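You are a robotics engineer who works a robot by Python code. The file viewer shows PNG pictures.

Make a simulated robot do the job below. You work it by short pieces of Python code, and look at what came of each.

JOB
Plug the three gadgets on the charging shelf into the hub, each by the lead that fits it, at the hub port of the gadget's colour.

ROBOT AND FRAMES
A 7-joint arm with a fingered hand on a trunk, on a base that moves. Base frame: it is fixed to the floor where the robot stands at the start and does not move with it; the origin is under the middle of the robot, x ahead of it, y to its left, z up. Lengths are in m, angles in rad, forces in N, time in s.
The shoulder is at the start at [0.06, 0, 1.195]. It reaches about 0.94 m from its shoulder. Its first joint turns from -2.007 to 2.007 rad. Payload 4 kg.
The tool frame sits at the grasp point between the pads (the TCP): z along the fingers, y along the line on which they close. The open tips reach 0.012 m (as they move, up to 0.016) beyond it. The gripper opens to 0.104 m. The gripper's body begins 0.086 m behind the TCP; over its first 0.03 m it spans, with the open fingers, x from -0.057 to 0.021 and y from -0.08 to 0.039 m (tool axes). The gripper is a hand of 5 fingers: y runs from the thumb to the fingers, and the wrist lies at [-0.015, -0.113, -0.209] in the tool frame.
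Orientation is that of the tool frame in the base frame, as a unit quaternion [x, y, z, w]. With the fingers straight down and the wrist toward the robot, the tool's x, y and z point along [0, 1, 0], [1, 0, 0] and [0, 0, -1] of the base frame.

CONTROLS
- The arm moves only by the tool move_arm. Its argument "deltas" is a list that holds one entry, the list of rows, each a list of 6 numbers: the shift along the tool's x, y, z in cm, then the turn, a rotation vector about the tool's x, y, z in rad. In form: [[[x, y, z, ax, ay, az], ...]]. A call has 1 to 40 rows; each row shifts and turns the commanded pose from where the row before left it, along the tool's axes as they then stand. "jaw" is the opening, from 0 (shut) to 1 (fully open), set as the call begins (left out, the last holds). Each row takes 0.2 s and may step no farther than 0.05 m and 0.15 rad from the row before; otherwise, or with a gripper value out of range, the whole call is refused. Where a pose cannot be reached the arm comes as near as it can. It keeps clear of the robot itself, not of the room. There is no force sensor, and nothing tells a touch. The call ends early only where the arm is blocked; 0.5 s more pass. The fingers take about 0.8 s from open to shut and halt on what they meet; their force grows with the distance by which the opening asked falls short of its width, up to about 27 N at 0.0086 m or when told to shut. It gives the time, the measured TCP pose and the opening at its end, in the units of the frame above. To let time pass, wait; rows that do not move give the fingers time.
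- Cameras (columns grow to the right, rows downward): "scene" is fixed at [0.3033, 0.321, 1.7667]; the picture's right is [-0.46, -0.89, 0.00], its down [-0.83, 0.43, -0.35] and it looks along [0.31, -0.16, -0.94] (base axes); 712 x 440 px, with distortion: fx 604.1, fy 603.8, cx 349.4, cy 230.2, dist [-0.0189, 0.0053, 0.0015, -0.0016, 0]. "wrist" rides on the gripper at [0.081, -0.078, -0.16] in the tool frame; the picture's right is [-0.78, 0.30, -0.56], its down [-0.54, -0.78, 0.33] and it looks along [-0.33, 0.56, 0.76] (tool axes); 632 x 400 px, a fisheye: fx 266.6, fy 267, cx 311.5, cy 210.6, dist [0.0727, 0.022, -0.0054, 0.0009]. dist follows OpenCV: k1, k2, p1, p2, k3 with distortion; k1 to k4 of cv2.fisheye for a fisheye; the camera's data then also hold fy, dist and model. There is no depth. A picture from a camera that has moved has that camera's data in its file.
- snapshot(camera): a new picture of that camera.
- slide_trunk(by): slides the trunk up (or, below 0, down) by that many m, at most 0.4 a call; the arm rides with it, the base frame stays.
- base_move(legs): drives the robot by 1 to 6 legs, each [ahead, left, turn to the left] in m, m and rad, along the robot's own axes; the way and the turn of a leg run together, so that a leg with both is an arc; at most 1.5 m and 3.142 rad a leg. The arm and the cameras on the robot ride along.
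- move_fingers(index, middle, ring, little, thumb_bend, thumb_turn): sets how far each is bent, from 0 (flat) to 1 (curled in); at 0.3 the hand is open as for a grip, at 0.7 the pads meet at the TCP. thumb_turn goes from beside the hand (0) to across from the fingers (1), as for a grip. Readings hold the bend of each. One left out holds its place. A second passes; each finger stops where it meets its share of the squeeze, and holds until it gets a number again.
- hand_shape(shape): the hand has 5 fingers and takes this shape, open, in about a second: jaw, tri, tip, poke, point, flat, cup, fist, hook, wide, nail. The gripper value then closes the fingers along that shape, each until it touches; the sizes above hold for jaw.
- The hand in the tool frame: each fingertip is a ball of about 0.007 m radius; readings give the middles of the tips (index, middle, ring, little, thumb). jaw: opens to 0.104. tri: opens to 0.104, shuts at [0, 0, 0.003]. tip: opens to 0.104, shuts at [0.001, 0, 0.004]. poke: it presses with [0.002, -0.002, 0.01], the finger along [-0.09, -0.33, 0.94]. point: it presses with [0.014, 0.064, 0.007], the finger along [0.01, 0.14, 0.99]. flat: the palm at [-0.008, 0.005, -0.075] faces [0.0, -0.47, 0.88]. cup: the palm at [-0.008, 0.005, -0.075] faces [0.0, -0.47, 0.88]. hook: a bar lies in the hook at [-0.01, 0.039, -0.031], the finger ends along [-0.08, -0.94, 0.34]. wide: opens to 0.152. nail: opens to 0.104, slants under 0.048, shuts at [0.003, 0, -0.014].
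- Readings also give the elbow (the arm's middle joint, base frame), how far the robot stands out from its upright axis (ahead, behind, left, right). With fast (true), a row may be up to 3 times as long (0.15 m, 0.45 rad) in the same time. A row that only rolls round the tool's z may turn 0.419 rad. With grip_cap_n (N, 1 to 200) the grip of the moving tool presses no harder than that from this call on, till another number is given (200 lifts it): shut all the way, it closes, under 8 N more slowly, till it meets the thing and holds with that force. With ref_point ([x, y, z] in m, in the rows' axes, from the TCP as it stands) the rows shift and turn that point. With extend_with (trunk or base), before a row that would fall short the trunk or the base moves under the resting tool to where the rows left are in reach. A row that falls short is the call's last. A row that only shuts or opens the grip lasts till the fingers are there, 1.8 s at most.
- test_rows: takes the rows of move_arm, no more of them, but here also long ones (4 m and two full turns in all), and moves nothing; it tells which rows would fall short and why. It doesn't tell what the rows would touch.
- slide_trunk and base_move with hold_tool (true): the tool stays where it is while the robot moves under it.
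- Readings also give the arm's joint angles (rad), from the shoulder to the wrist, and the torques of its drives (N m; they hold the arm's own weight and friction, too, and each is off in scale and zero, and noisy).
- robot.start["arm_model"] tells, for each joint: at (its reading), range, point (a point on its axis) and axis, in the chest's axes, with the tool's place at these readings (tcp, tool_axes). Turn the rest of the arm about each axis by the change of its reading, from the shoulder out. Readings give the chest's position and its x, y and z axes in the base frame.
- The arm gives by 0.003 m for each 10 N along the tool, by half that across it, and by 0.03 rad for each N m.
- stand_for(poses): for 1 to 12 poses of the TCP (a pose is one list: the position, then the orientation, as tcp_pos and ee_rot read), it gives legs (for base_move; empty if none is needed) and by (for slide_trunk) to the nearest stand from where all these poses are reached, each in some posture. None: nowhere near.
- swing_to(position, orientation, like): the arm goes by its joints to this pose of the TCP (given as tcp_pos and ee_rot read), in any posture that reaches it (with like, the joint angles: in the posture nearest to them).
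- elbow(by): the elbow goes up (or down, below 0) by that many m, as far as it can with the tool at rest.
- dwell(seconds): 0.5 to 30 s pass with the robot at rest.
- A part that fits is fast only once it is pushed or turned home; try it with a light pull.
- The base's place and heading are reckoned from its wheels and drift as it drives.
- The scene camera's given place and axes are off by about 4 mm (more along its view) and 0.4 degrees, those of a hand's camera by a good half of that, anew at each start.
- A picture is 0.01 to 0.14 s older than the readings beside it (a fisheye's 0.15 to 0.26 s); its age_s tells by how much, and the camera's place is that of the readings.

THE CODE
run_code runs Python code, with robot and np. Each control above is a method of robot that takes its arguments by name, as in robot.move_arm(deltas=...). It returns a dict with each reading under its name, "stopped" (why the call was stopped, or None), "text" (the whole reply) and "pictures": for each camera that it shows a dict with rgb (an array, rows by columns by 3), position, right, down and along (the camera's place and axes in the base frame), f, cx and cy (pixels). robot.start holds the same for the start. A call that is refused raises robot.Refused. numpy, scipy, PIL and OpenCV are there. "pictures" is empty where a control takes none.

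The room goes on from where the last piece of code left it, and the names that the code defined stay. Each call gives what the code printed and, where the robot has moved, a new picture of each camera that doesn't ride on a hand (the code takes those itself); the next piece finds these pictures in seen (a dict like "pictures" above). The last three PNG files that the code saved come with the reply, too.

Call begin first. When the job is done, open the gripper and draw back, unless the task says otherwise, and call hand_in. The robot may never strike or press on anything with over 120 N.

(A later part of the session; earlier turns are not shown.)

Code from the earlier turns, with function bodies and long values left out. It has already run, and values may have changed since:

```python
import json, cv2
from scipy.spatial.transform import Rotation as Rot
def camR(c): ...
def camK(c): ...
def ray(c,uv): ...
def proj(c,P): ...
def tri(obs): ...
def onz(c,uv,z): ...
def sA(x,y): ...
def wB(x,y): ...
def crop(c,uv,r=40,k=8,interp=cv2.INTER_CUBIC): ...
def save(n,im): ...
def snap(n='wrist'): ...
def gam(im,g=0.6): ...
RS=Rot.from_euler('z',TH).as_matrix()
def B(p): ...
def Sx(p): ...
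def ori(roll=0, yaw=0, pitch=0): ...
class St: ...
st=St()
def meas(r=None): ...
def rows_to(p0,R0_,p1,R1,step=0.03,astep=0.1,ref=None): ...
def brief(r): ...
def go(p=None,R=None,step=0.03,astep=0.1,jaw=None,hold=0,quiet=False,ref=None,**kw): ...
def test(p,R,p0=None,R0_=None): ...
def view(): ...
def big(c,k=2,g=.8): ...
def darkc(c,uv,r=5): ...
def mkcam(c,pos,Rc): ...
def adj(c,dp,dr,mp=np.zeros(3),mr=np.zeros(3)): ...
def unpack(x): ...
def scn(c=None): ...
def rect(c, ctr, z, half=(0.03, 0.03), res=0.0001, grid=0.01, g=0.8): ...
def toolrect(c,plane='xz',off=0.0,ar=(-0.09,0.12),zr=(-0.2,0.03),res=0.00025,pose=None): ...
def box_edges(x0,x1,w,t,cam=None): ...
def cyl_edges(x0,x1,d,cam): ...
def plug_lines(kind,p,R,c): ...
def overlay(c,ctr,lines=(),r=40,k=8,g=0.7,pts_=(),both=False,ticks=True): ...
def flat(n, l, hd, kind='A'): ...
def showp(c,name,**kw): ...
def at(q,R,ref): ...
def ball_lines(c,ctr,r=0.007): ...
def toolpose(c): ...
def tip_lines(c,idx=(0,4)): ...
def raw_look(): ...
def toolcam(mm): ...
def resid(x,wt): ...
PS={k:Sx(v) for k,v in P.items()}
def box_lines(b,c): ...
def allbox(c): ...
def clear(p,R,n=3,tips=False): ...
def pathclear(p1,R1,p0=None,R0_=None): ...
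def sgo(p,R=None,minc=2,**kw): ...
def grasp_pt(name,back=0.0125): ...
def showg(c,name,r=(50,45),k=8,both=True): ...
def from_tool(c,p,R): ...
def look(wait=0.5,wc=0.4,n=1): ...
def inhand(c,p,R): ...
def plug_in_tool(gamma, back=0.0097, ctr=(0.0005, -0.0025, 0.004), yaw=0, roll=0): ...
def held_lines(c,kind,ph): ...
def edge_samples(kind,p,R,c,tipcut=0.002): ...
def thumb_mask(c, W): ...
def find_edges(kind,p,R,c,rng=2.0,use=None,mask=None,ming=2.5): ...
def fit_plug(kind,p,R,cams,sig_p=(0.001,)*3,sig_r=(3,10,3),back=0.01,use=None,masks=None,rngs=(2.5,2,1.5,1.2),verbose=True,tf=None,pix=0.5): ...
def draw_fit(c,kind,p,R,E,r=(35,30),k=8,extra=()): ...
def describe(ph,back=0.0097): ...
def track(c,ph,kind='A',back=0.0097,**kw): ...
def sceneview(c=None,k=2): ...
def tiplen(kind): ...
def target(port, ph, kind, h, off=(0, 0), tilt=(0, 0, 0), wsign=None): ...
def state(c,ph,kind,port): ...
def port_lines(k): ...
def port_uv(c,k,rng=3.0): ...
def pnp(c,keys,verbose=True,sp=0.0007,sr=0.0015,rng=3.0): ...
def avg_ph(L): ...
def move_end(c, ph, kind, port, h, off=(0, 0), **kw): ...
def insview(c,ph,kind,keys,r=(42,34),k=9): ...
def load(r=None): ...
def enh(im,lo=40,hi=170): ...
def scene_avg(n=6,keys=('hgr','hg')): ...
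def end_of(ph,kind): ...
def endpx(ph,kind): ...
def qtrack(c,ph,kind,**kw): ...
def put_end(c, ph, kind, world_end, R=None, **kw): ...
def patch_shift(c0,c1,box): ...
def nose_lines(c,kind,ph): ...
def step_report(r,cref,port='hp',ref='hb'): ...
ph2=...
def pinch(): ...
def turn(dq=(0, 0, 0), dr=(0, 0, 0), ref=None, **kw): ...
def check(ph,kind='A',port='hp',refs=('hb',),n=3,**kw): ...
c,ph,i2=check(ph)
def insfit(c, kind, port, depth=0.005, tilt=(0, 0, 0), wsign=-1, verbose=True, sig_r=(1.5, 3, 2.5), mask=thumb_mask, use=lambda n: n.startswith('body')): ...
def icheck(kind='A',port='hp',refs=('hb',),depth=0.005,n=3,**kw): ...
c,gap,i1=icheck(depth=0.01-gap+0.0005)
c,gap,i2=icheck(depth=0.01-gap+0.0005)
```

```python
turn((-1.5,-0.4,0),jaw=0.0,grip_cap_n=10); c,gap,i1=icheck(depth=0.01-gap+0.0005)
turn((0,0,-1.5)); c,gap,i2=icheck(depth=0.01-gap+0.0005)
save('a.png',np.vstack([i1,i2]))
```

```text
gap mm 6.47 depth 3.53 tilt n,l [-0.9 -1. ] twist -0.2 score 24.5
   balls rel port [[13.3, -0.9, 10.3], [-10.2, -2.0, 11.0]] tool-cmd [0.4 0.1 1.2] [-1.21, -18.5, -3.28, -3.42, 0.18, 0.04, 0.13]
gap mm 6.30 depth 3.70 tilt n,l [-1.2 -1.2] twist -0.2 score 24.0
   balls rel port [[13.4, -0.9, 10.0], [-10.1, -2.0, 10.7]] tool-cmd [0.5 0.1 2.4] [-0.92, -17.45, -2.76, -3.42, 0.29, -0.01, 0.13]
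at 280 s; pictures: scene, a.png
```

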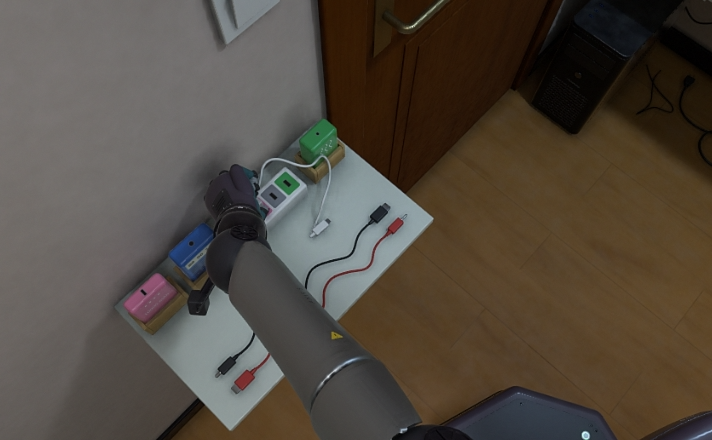

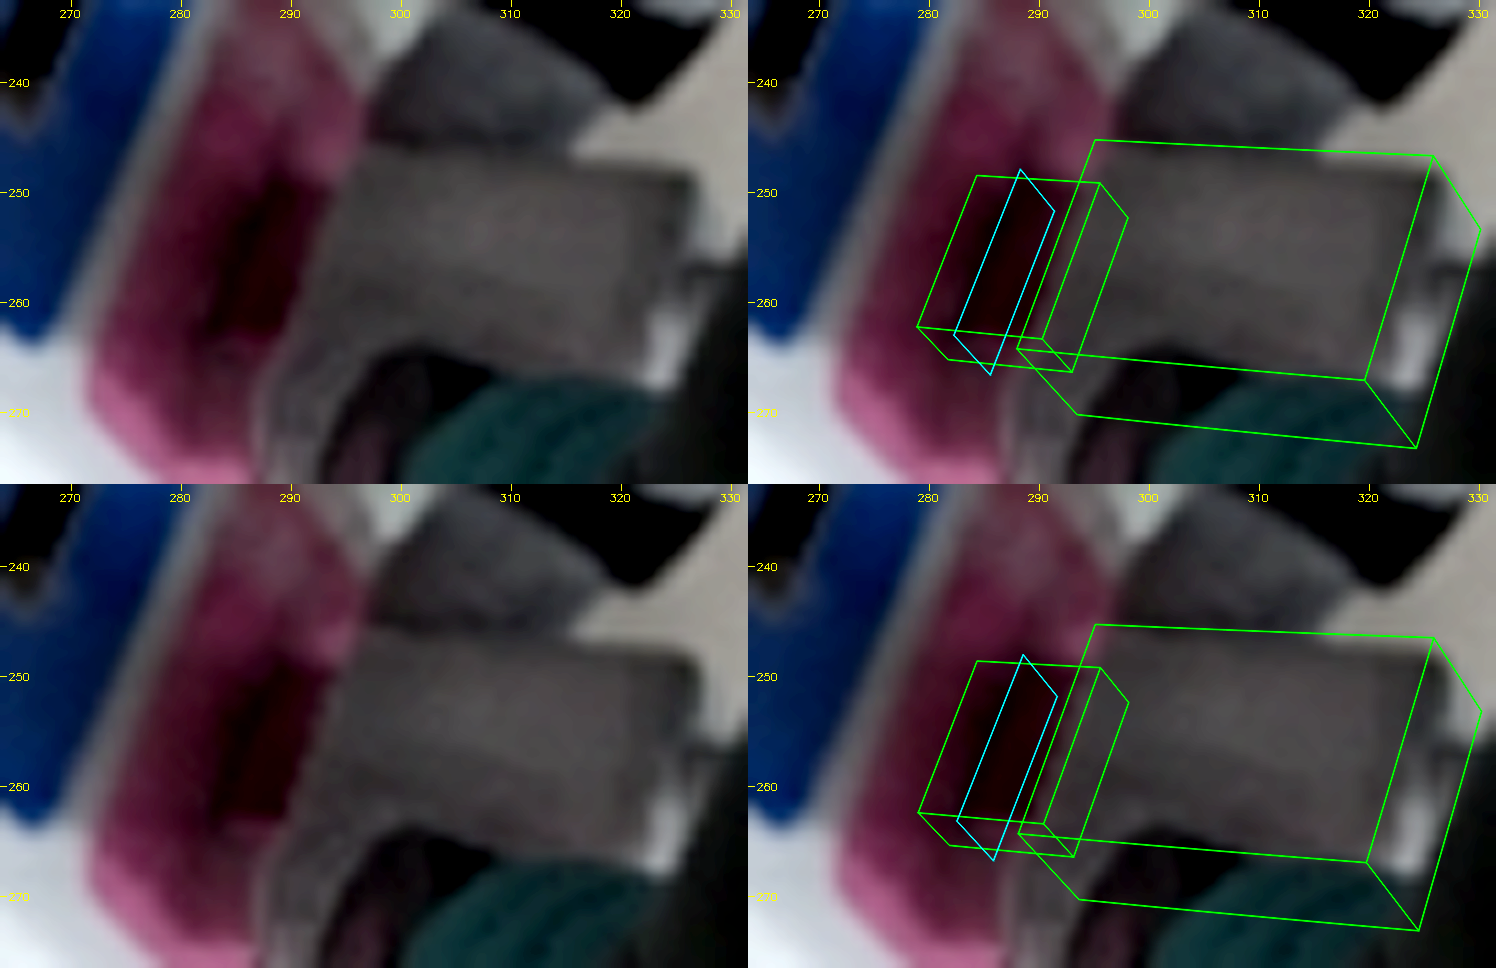

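```python
turn((0,0,2.2))
r=go(jaw=0.21,hold=1,quiet=True,grip_cap_n=4); c,gap,i1=icheck(depth=0.01-gap+0.0003)
save('a.png',i1); save('b.png',overlay(c,(305,255),r=(60,45),k=8,g=0.6))
```

```text
gap mm 6.09 depth 3.91 tilt n,l [2.9 2.2] twist 0.4 score 10.0
   balls rel port [[21.1, -2.9, 9.7], [-16.6, -2.3, 10.1]] tool-cmd [-1.1 -0.1 -1. ] [-0.05, -20.49, -5.33, -4.58, -0.27, -0.33, -0.02]
at 283 s; pictures: scene, a.png, b.png
```

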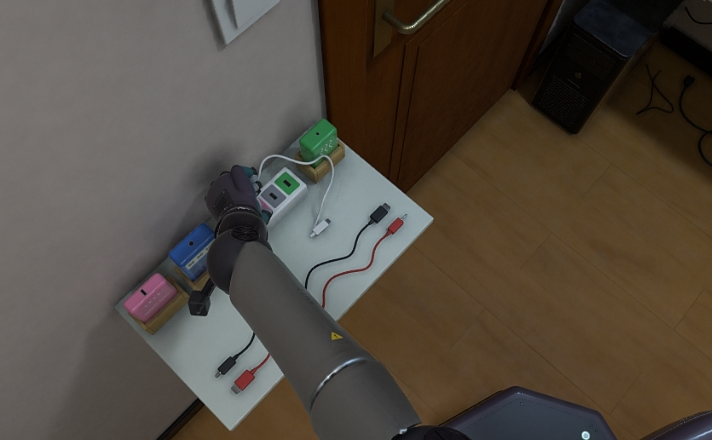

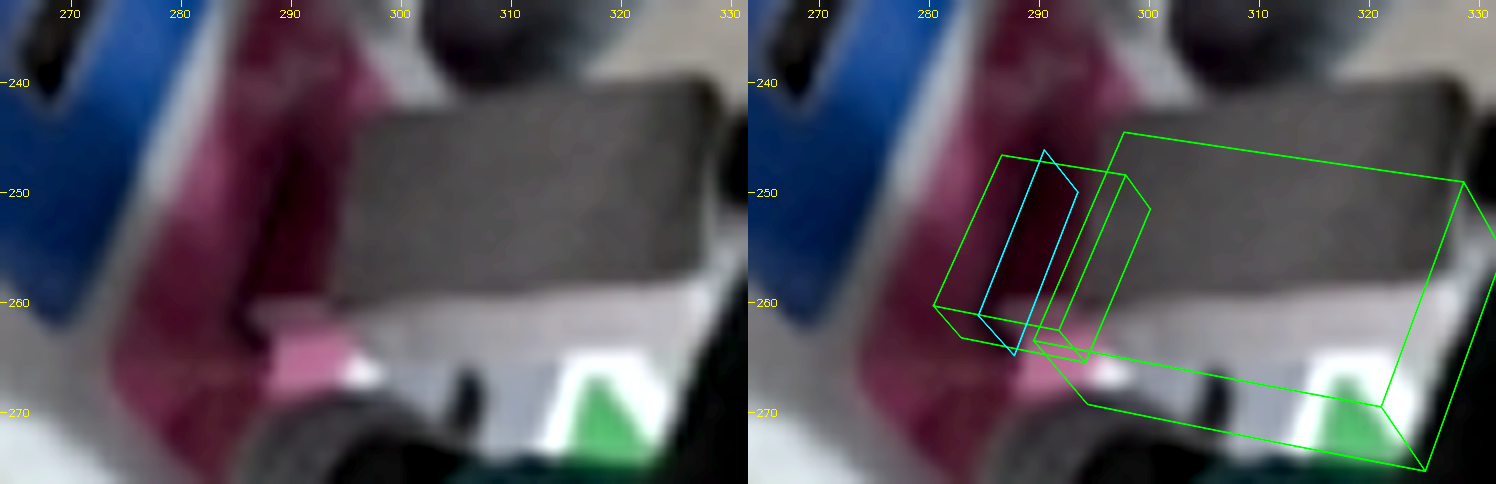

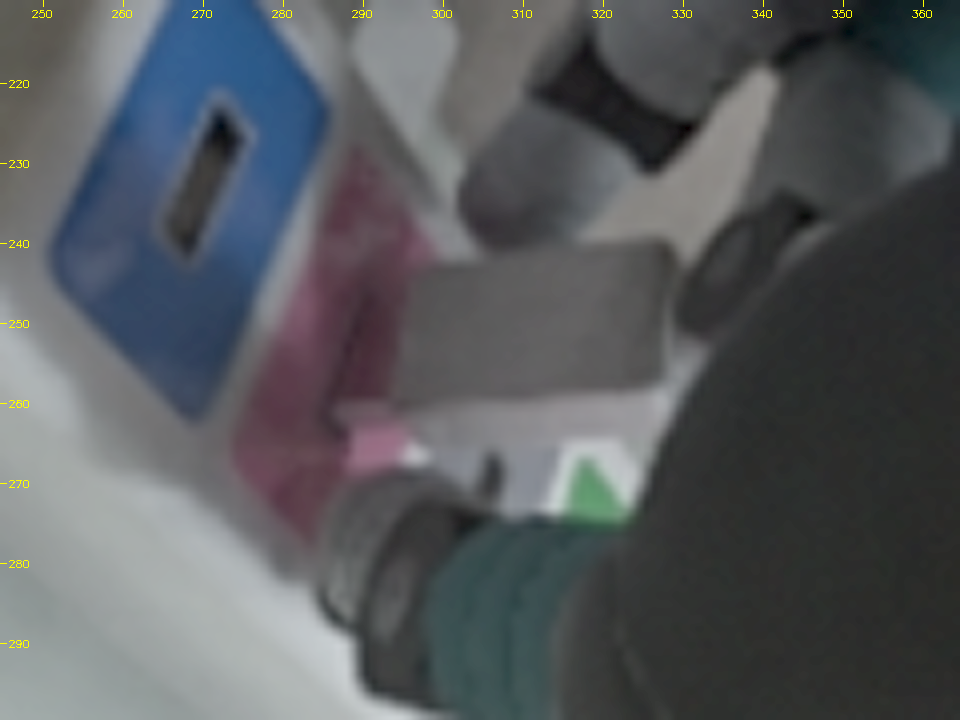

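```python
c=look(wait=0,n=5,wc=0.4); c=pnp(c,['hb'],verbose=False,rng=4,sp=0.001)
ims=[]
for tl in [(0,12,0),(-8,6,0),(8,16,0)]:
    pp,RR,gap=insfit(c,'A','hp',0.003,tilt=tl,sig_r=(8,8,8),use=lambda n:not n.startswith('end'))
    ims.append(enh(overlay(c,(305,252),plug_lines('A',pp,RR,c)+port_lines('hp'),r=(30,22),k=12,g=0.6),50,190))
cs=scene_avg(3)
ims.append(cv2.resize(overlay(cs,(260,200),r=(22,16),k=16,g=0.8),(720,528)))
save('a.png',np.vstack([np.hstack(ims[:2]),np.hstack(ims[2:])]))
```

```text
gap mm 5.72 depth 4.28 tilt n,l [-14.    2.9] twist 2.4 score 43.0
gap mm 6.81 depth 3.19 tilt n,l [-8.9 -4.4] twist 1.2 score 43.6
gap mm 5.61 depth 4.39 tilt n,l [-14.6   3.9] twist 2.6 score 43.4
scene offset px [0.05 0.05]
at 283 s; pictures: a.png
```

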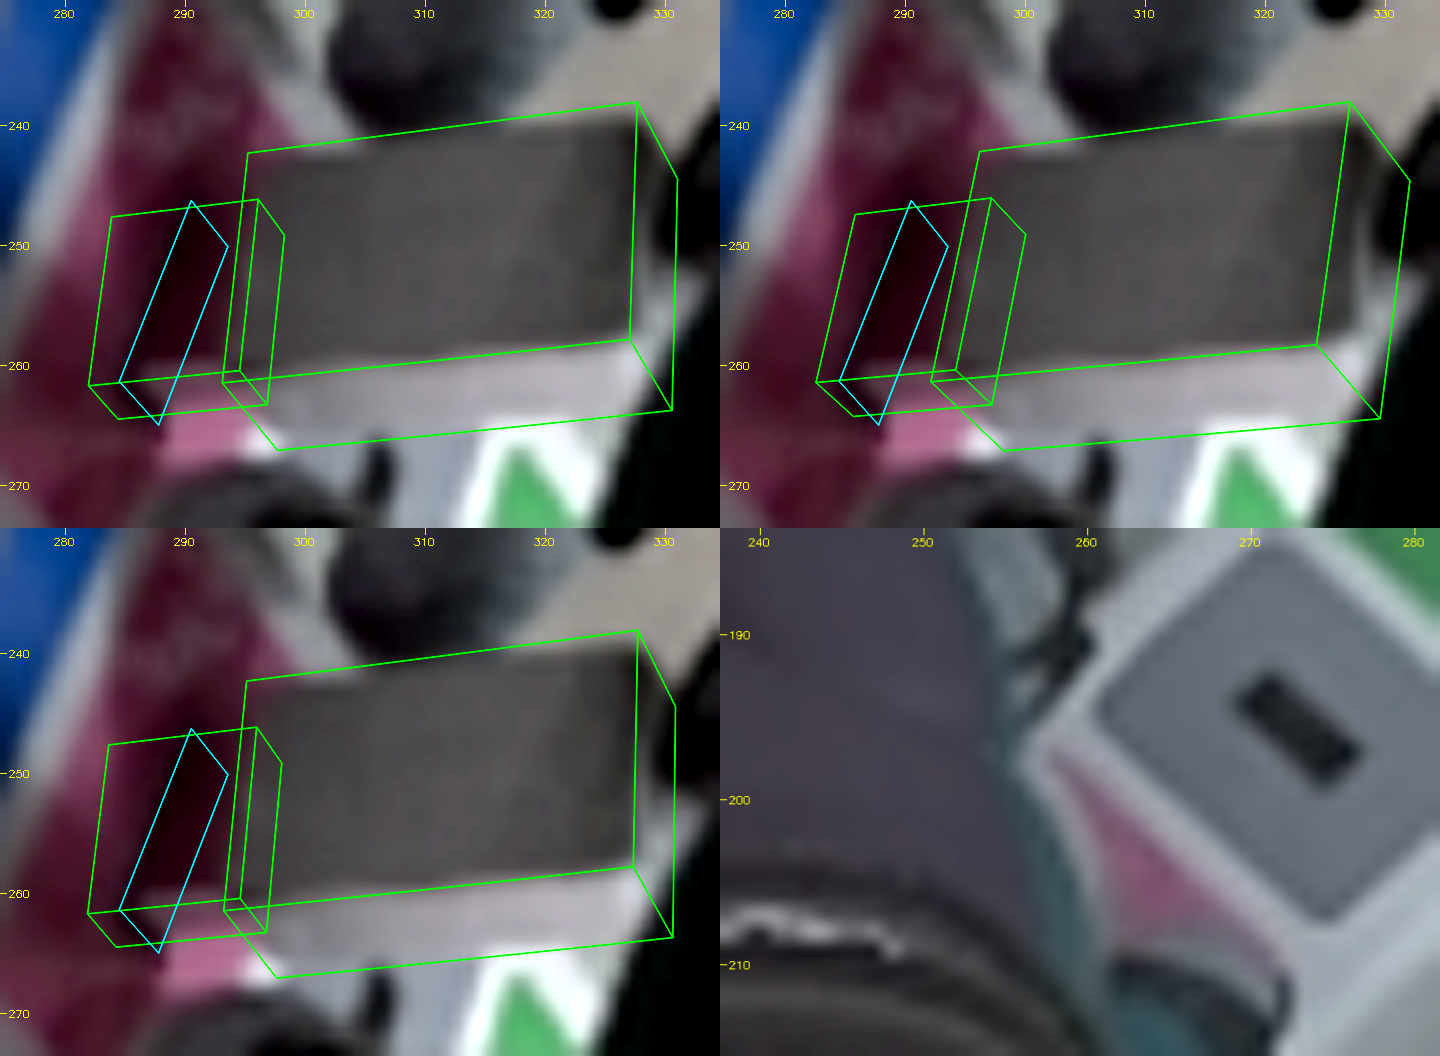

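```python
turn((0.3,1.6,10.0),step=0.005)
c=look(wait=0,n=2,wc=0.4); c=pnp(c,['hb'],verbose=False,rng=4,sp=0.001)
pp,RR,gap=insfit(c,'A','hp',0.004,tilt=(3,14,0),sig_r=(8,8,8),use=lambda n:not n.startswith('end'))
tp,tR=toolpose(c); print([np.round((Sx(tp+tR@t)-PS['hp'])*1000,1).tolist() for t in c['tips'][[0,4]]])
save('a.png',enh(overlay(c,(298,252),plug_lines('A',pp,RR,c)+port_lines('hp'),r=(36,26),k=10,g=0.6,both=True),50,190))
```

```text
gap mm 6.16 depth 3.84 tilt n,l [-11.9   3.5] twist 2.7 score 59.4
[[20.7, -1.5, 19.4], [-17.0, -1.0, 19.8]]
at 284 s; pictures: scene, a.png
```

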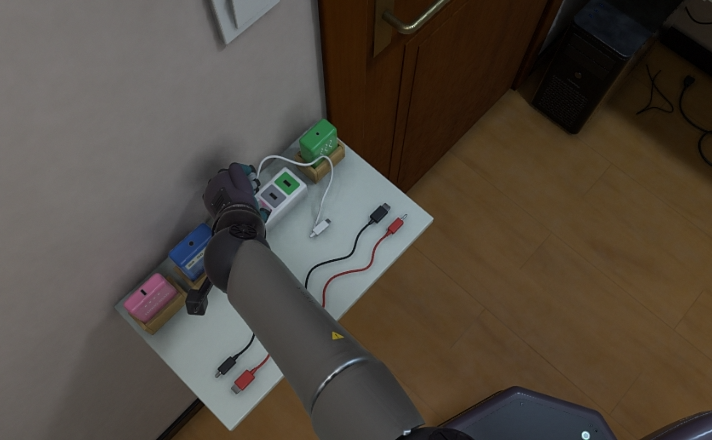

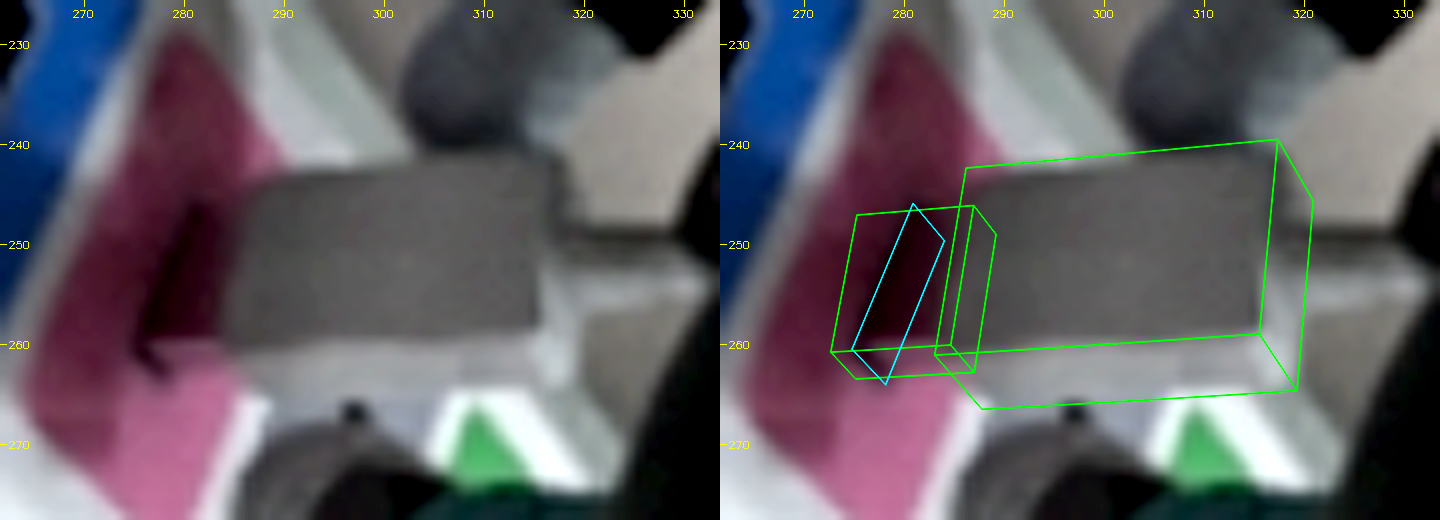

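```python
turn((0,0,1.2))
r=go(jaw=0.0,hold=4,quiet=True,grip_cap_n=5); print(r['fingertips'])
c,gap,i1=icheck(depth=0.0035,tilt=(0,3,0),sig_r=(4,5,5))
save('a.png',i1)
```

```text
[[0.0011, 0.0129, 0.0045], [-0.0074, -0.0026, -0.0557], [-0.0252, -0.0057, -0.0628], [-0.0375, -0.0061, -0.0689], [0.001, -0.0136, 0.0034]]
gap mm 6.39 depth 3.61 tilt n,l [-5.7  4.5] twist 2.9 score 30.9
   balls rel port [[15.4, -0.1, 19.7], [-11.1, 0.4, 20.7]] tool-cmd [-1.6  0.  -0.7] [0.25, -21.51, -5.65, -4.8, -0.4, -0.43, -0.05]
at 287 s; pictures: scene, a.png
```

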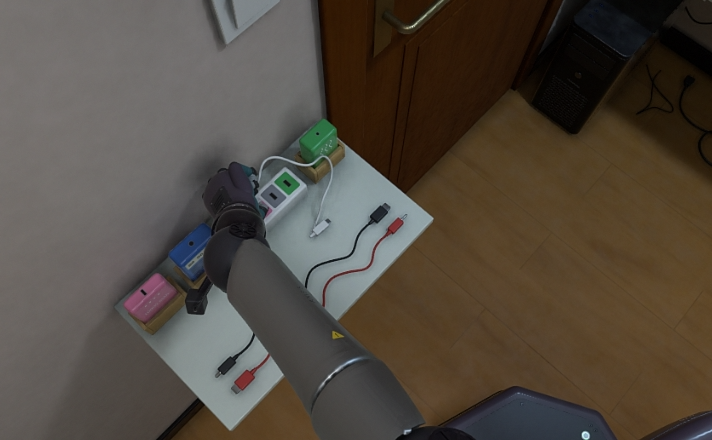

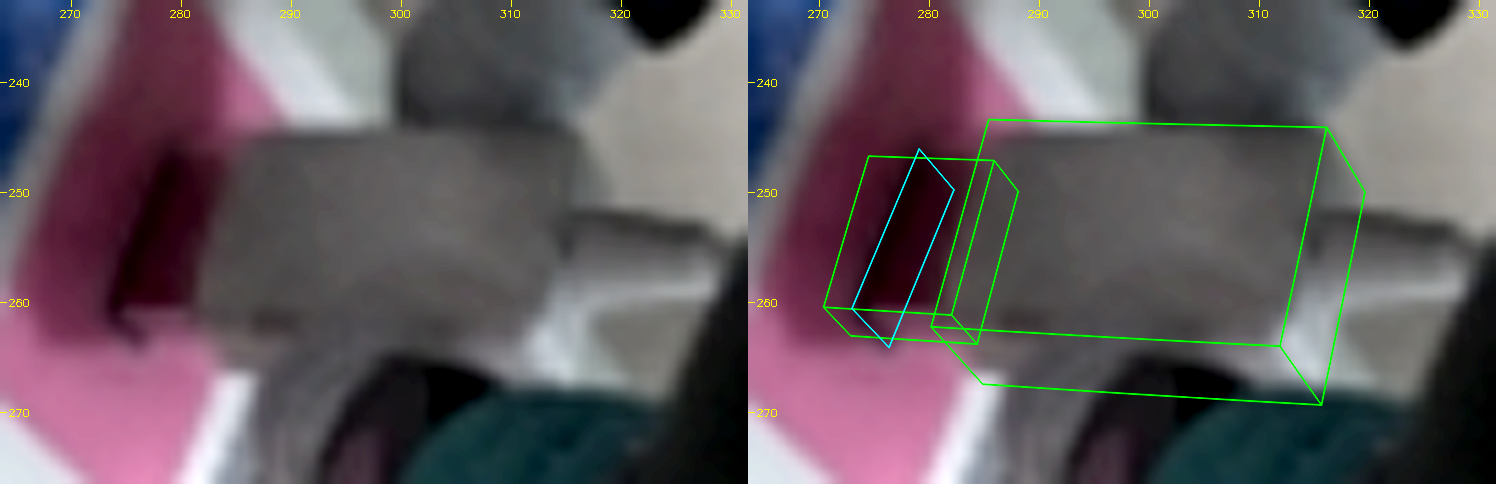

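```python
turn((-2.0,0.6,-0.5),jaw=0.0,grip_cap_n=11); c,gap,i1=icheck(depth=0.0035,tilt=(2,2,0),sig_r=(3,4,4))
turn((0,0,-2)); c,gap,i2=icheck(depth=0.0105-gap,sig_r=(3,4,4))
turn((0,0,-2)); c,gap,i3=icheck(depth=0.0105-gap,sig_r=(3,4,4))
print(st.last['fingertips'])
save('a.png',np.vstack([i1,i3]))
```

```text
gap mm 6.16 depth 3.84 tilt n,l [-3.9  5.2] twist 0.0 score 30.1
   balls rel port [[14.2, 0.3, 19.7], [-11.8, 0.3, 22.2]] tool-cmd [-0.8 -0.2 -0.2] [-0.82, -20.67, -5.58, -4.77, -0.26, -0.17, 0.01]
gap mm 6.07 depth 3.93 tilt n,l [-3.1  3.6] twist 0.2 score 30.0
   balls rel port [[15.5, -0.2, 20.2], [-11.6, 0.3, 21.2]] tool-cmd [-0.6 -0.2  0.8] [-0.17, -18.68, -4.22, -3.84, -0.03, 0.05, 0.02]
gap mm 5.95 depth 4.05 tilt n,l [-5.4  1.7] twist 1.5 score 31.0
   balls rel port [[16.2, -0.4, 19.4], [-10.9, 0.1, 20.4]] tool-cmd [ 0.1 -0.4  2. ] [0.41, -18.0, -3.54, -3.59, 0.01, 0.14, 0.06]
[[-0.0001, 0.014, 0.0035], [-0.0076, -0.0022, -0.058], [-0.0258, -0.0058, -0.0657], [-0.0369, -0.0058, -0.0702], [-0.0002, -0.0131, 0.0023]]
at 289 s; pictures: scene, a.png
```

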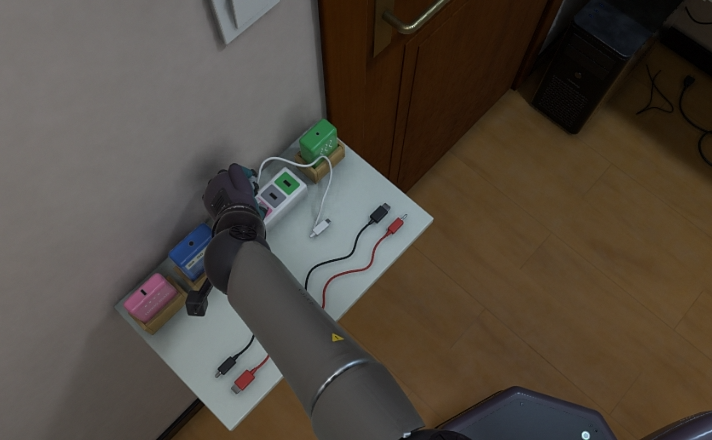

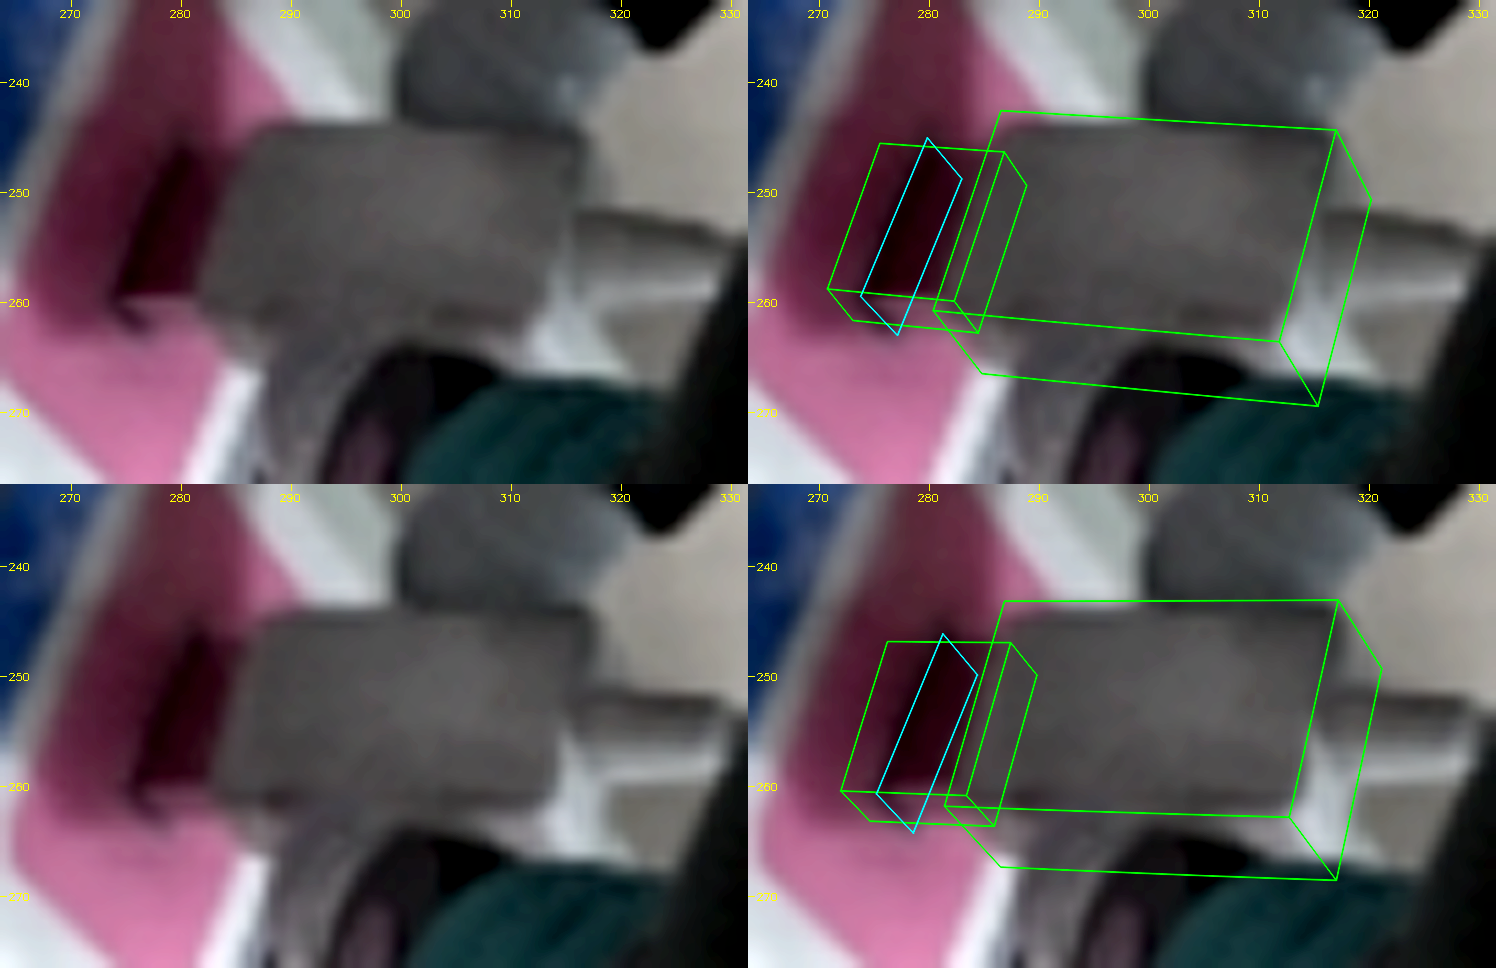

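```python
turn((-2.6,0,0),jaw=0.0,grip_cap_n=15); c,gap,i1=icheck(depth=0.0105-gap,sig_r=(3,4,4))
turn((-0.7,0,-2)); c,gap,i2=icheck(depth=0.0105-gap,sig_r=(3,4,4))
print(st.last['fingertips'])
save('a.png',np.vstack([i1,i2]))
```

```text
gap mm 5.68 depth 4.32 tilt n,l [-5.9  1. ] twist -0.5 score 30.4
   balls rel port [[15.1, 1.9, 16.4], [-11.3, 0.8, 19.9]] tool-cmd [1.4 0.2 1.8] [-0.78, -17.54, -2.72, -1.64, 0.21, 0.63, 0.03]
gap mm 5.37 depth 4.63 tilt n,l [-4.9  0.3] twist 0.3 score 31.3
   balls rel port [[15.1, 1.5, 16.3], [-11.5, 0.4, 20.0]] tool-cmd [ 2.1 -0.3  3.7] [-0.98, -15.63, -2.34, -1.27, 0.28, 0.69, 0.02]
[[0.0029, 0.0142, 0.005], [-0.0076, -0.0022, -0.058], [-0.0258, -0.0058, -0.0657], [-0.0369, -0.0058, -0.0702], [0.0, -0.0124, 0.0022]]
at 291 s; pictures: scene, a.png
```

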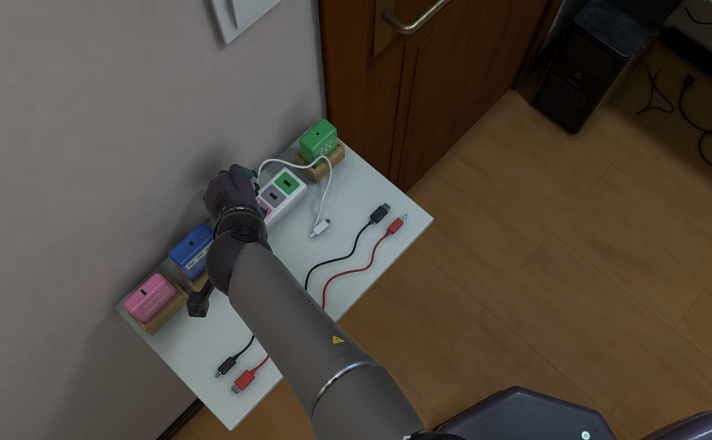

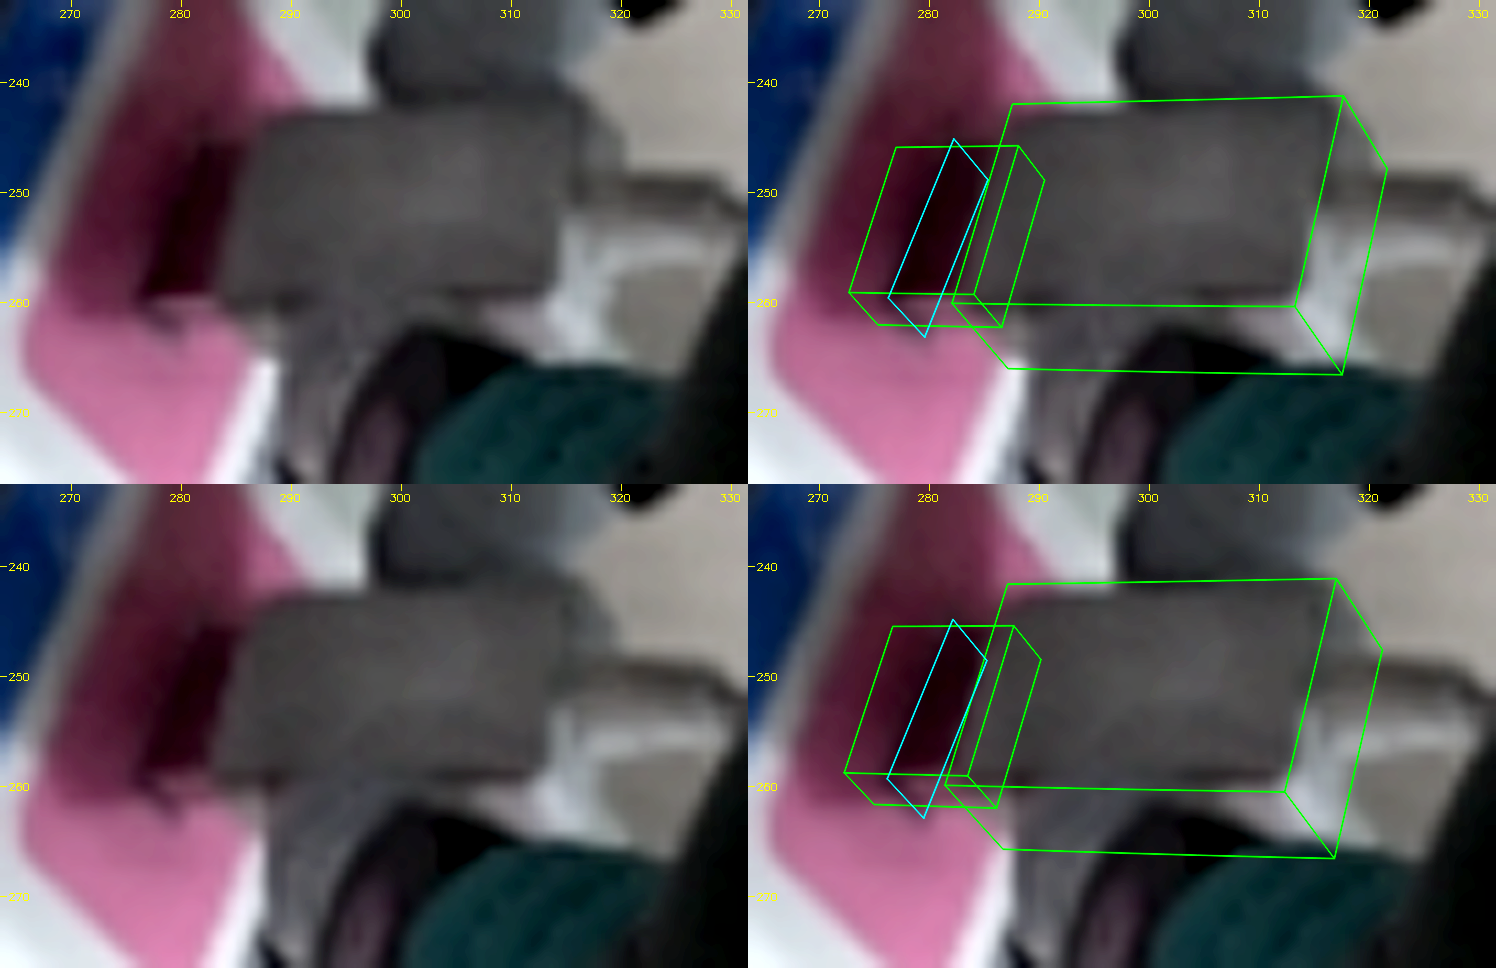

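```python
AM=robot.start['arm_model']
def fk(q):
    T=np.eye(4); pts_=[];axs=[]
    for i in range(7):
        p=np.array(AM['point'][i]);a=np.array(AM['axis'][i]); a=a/np.linalg.norm(a)
        pts_.append(T[:3,:3]@p+T[:3,3]); axs.append(T[:3,:3]@a)
        Ri=Rot.from_rotvec(a*(q[i]-AM['at'][i])).as_matrix(); Ti=np.eye(4); Ti[:3,:3]=Ri; Ti[:3,3]=p-Ri@p; T=T@Ti
    return T[:3,:3]@np.array(AM['tcp'])+T[:3,3],np.array(pts_),np.array(axs)
def jac(q):
    t,P_,A=fk(q); return np.cross(A,t-P_)@RS   # 7x3, shelf axes
def force(r,tau0):
    J=jac(r['joint angles']); d=np.array(r['joint torques'])-np.array(tau0); w=1/np.array([.5,.6,.4,.4,.12,.12,.08])
    F=np.linalg.lstsq(-J*w[:,None],d*w,rcond=None)[0]; return np.round(F,1),np.round(d+J@F,2)
tau0=np.array([0.2,-21.1,-5.7,-4.7,-0.39,-0.35,-0.04])
print(jac(st.last['joint angles'])); print('force on hand (n,l,u)',force(st.last,tau0))
for t in ([0.41,-18.0,-3.54,-3.59,0.01,0.14,0.06],[-0.92,-17.45,-2.76,-3.42,0.29,-0.01,0.13],[-0.52,-19.36,-4.58,-3.69,-0.11,-0.15,0.11]):
    print(force({'joint angles':st.last['joint angles'],'joint torques':t},tau0))
print(st.last['chest position'],st.last['trunk travel left (down, up)'],st.last['robot x, y, heading'])
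save('a.png',big(c,2,0.6))
```

```text
[[ 0.0669 -0.6765 -0.0003]
 [-0.2061 -0.1641 -0.5715]
 [-0.1762  0.3888 -0.3539]
 [-0.3426 -0.3828 -0.2416]
 [-0.0249  0.0989 -0.0673]
 [-0.188  -0.1364 -0.0465]
 [ 0.012   0.0348 -0.0106]]
force on hand (n,l,u) (array([ 4.3, -0.6,  7.7]), array([-0.5 ,  0.29, -0.34,  0.32, -0.01, -0.04,  0.01]))
(array([ 1.1, -0.1,  5.1]), array([ 0.37, -0.01,  0.11, -0.43,  0.02,  0.07,  0.05]))
(array([ 1.3, -1.6,  6.4]), array([ 0.07,  0.02, -0.17, -0.07,  0.06,  0.03,  0.06]))
(array([ 0.9, -0.6,  2.8]), array([-0.23,  0.04, -0.29,  0.27,  0.  , -0.01,  0.11]))
[0.0013, 0.0026, 1.2015] [-0.781, 0.209] [-0.0005, -0.0001, -0.002]
at 291 s; pictures: a.png
```

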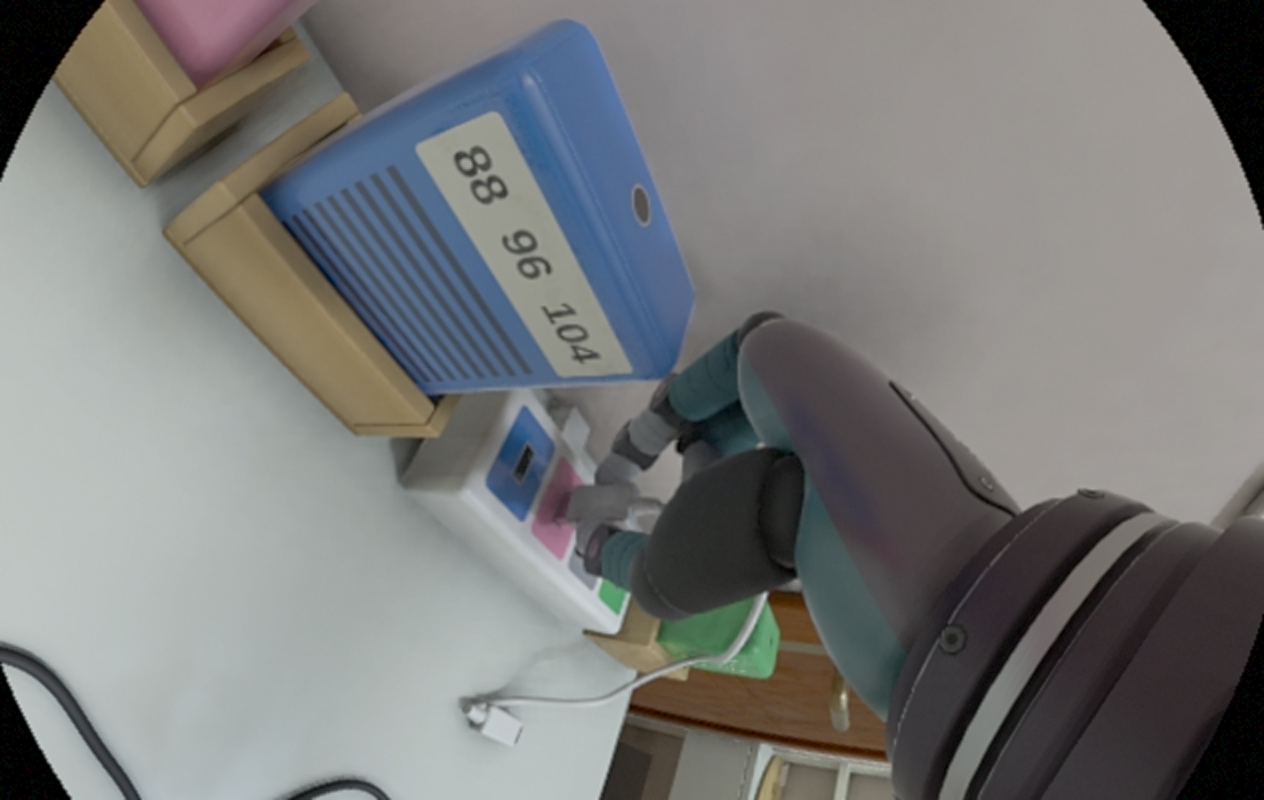

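```python
def F(): print('   F',force(st.last,tau0)[0])
turn((0,0,1.0),(0,-4,0),jaw=0.0,grip_cap_n=13); c,gap,i1=icheck(depth=0.0105-gap,sig_r=(3,4,4)); F()
turn((0,0,-0.5),(0,-3,0)); c,gap,i2=icheck(depth=0.0105-gap,sig_r=(3,4,4)); F()
print(st.last['fingertips'])
save('a.png',np.vstack([i1,i2]))
```

```text
gap mm 4.82 depth 5.18 tilt n,l [2.3 2.1] twist -3.2 score 34.0
   balls rel port [[11.9, 0.0, 19.2], [-14.3, 2.2, 17.1]] tool-cmd [-0.1  0.3  2.4] [-0.45, -17.47, -4.09, -2.62, 0.17, 0.08, 0.1]
   F [ 1.2 -0.1  5.6]
gap mm 4.80 depth 5.20 tilt n,l [4.6 2.7] twist -2.0 score 32.0
   balls rel port [[10.5, 0.2, 20.2], [-14.7, 0.4, 16.1]] tool-cmd [-0.5 -0.2  2.6] [-0.06, -17.42, -4.37, -2.47, 0.12, -0.23, 0.06]
   F [-0.9  0.6  6.4]
[[0.0002, 0.0124, 0.003], [-0.0076, -0.0022, -0.058], [-0.0258, -0.0058, -0.0657], [-0.0369, -0.0058, -0.0702], [0.0008, -0.0131, 0.0037]]
at 293 s; pictures: scene, a.png
```

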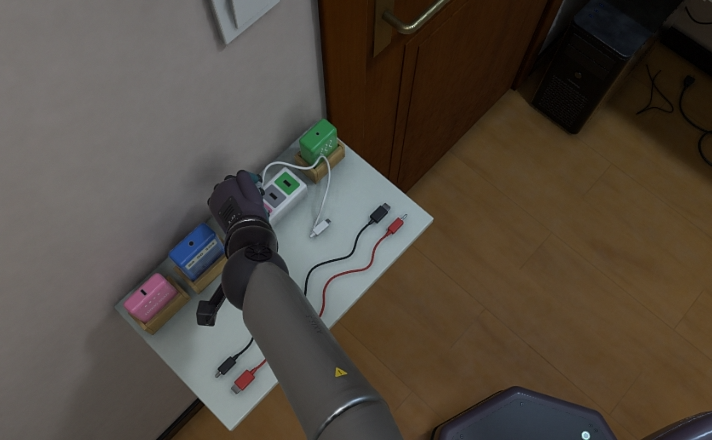

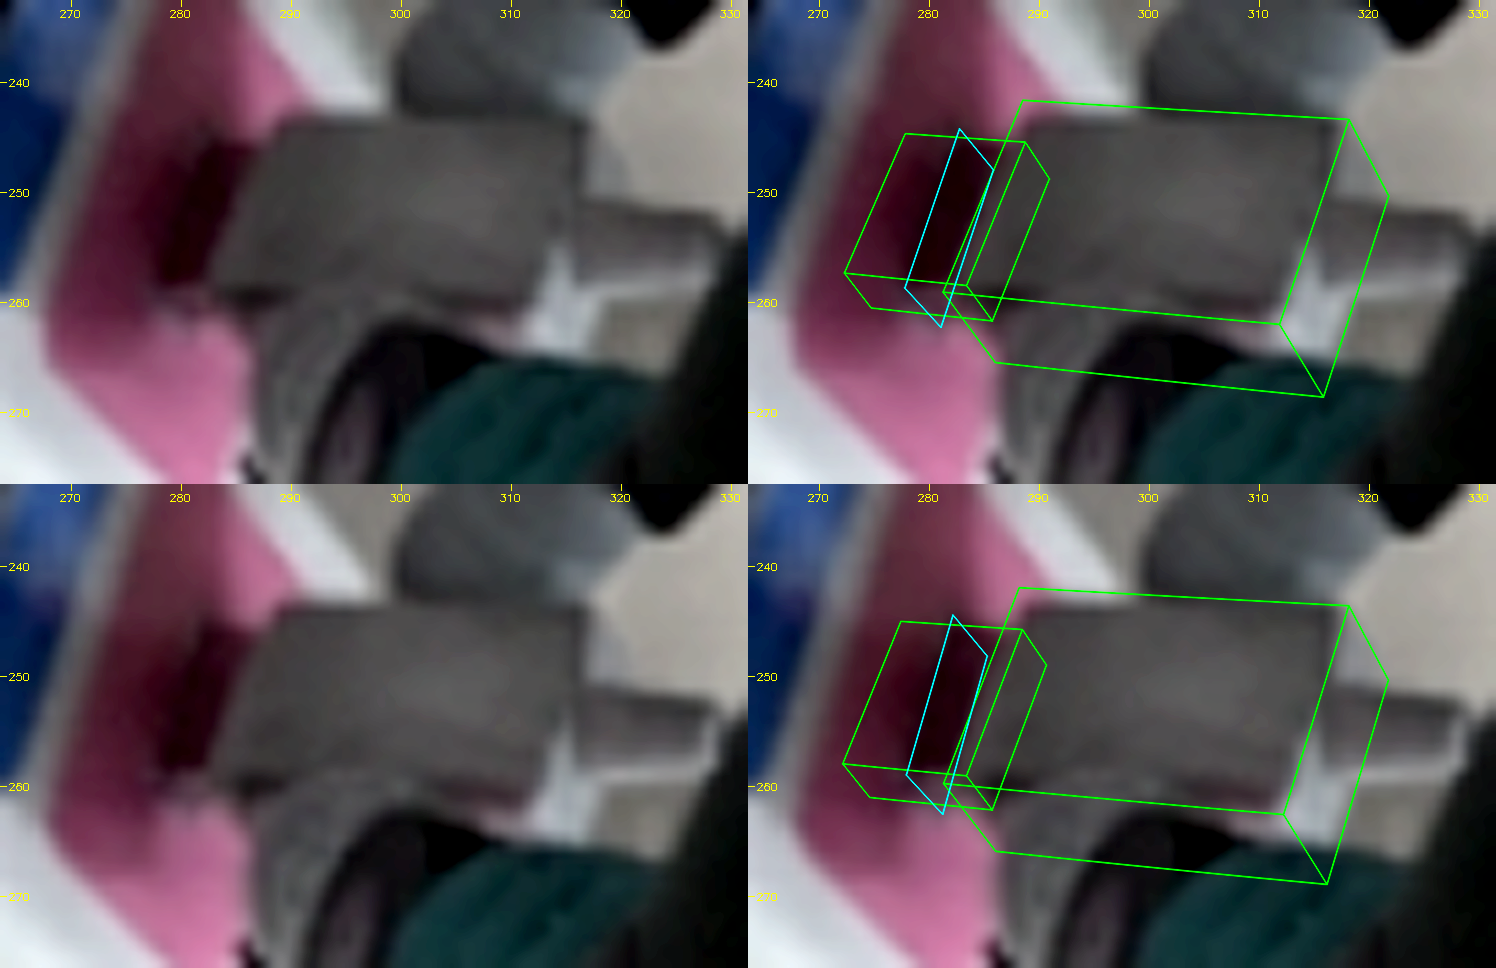

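```python
turn((0.6,0,-1.0),(0,3.5,0)); c,gap,i1=icheck(depth=0.0105-gap,sig_r=(3,4,4)); F()
for i in range(3):
    turn((-0.2,0,-1.5)); c,gap,i2=icheck(depth=0.0108-gap,sig_r=(3,4,4)); F()
    if force(st.last,tau0)[0][2]>12: break
print(st.last['fingertips'])
save('a.png',np.vstack([i1,i2]))
```

```text
gap mm 4.21 depth 5.79 tilt n,l [2.2 2.4] twist -1.1 score 30.8
   balls rel port [[11.9, 0.8, 18.5], [-14.4, 1.2, 16.5]] tool-cmd [0.3 0.3 2.7] [0.53, -16.62, -2.71, -2.49, 0.13, 0.19, 0.02]
   F [0.6 0.4 8. ]
gap mm 4.20 depth 5.80 tilt n,l [2.3 2.4] twist -1.2 score 31.7
   balls rel port [[12.0, 0.4, 18.3], [-14.3, 0.9, 16.2]] tool-cmd [ 0.6 -0.1  4. ] [0.52, -15.31, -2.94, -2.26, 0.22, 0.06, 0.07]
   F [-0.9  0.9  9.9]
gap mm 3.47 depth 6.53 tilt n,l [2.3 2.9] twist -1.2 score 30.6
   balls rel port [[12.1, 0.4, 17.2], [-12.8, -0.3, 15.6]] tool-cmd [ 0.8 -0.1  4.4] [-0.08, -14.32, -2.13, -1.35, 0.37, 0.26, 0.1]
   F [ 0.4  0.4 11.4]
gap mm 1.69 depth 8.31 tilt n,l [ 2.5 -0.5] twist 0.5 score 26.5
   balls rel port [[12.2, 0.6, 14.8], [-13.3, 1.4, 12.7]] tool-cmd [1.1 0.1 3.5] [0.04, -15.93, -2.99, -2.1, 0.25, 0.1, 0.09]
   F [0.2 0.3 8.9]
[[0.0002, 0.0124, 0.003], [-0.0076, -0.0022, -0.058], [-0.0258, -0.0058, -0.0657], [-0.0369, -0.0058, -0.0702], [0.0011, -0.0132, 0.003]]
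at 296 s; pictures: scene, a.png
```

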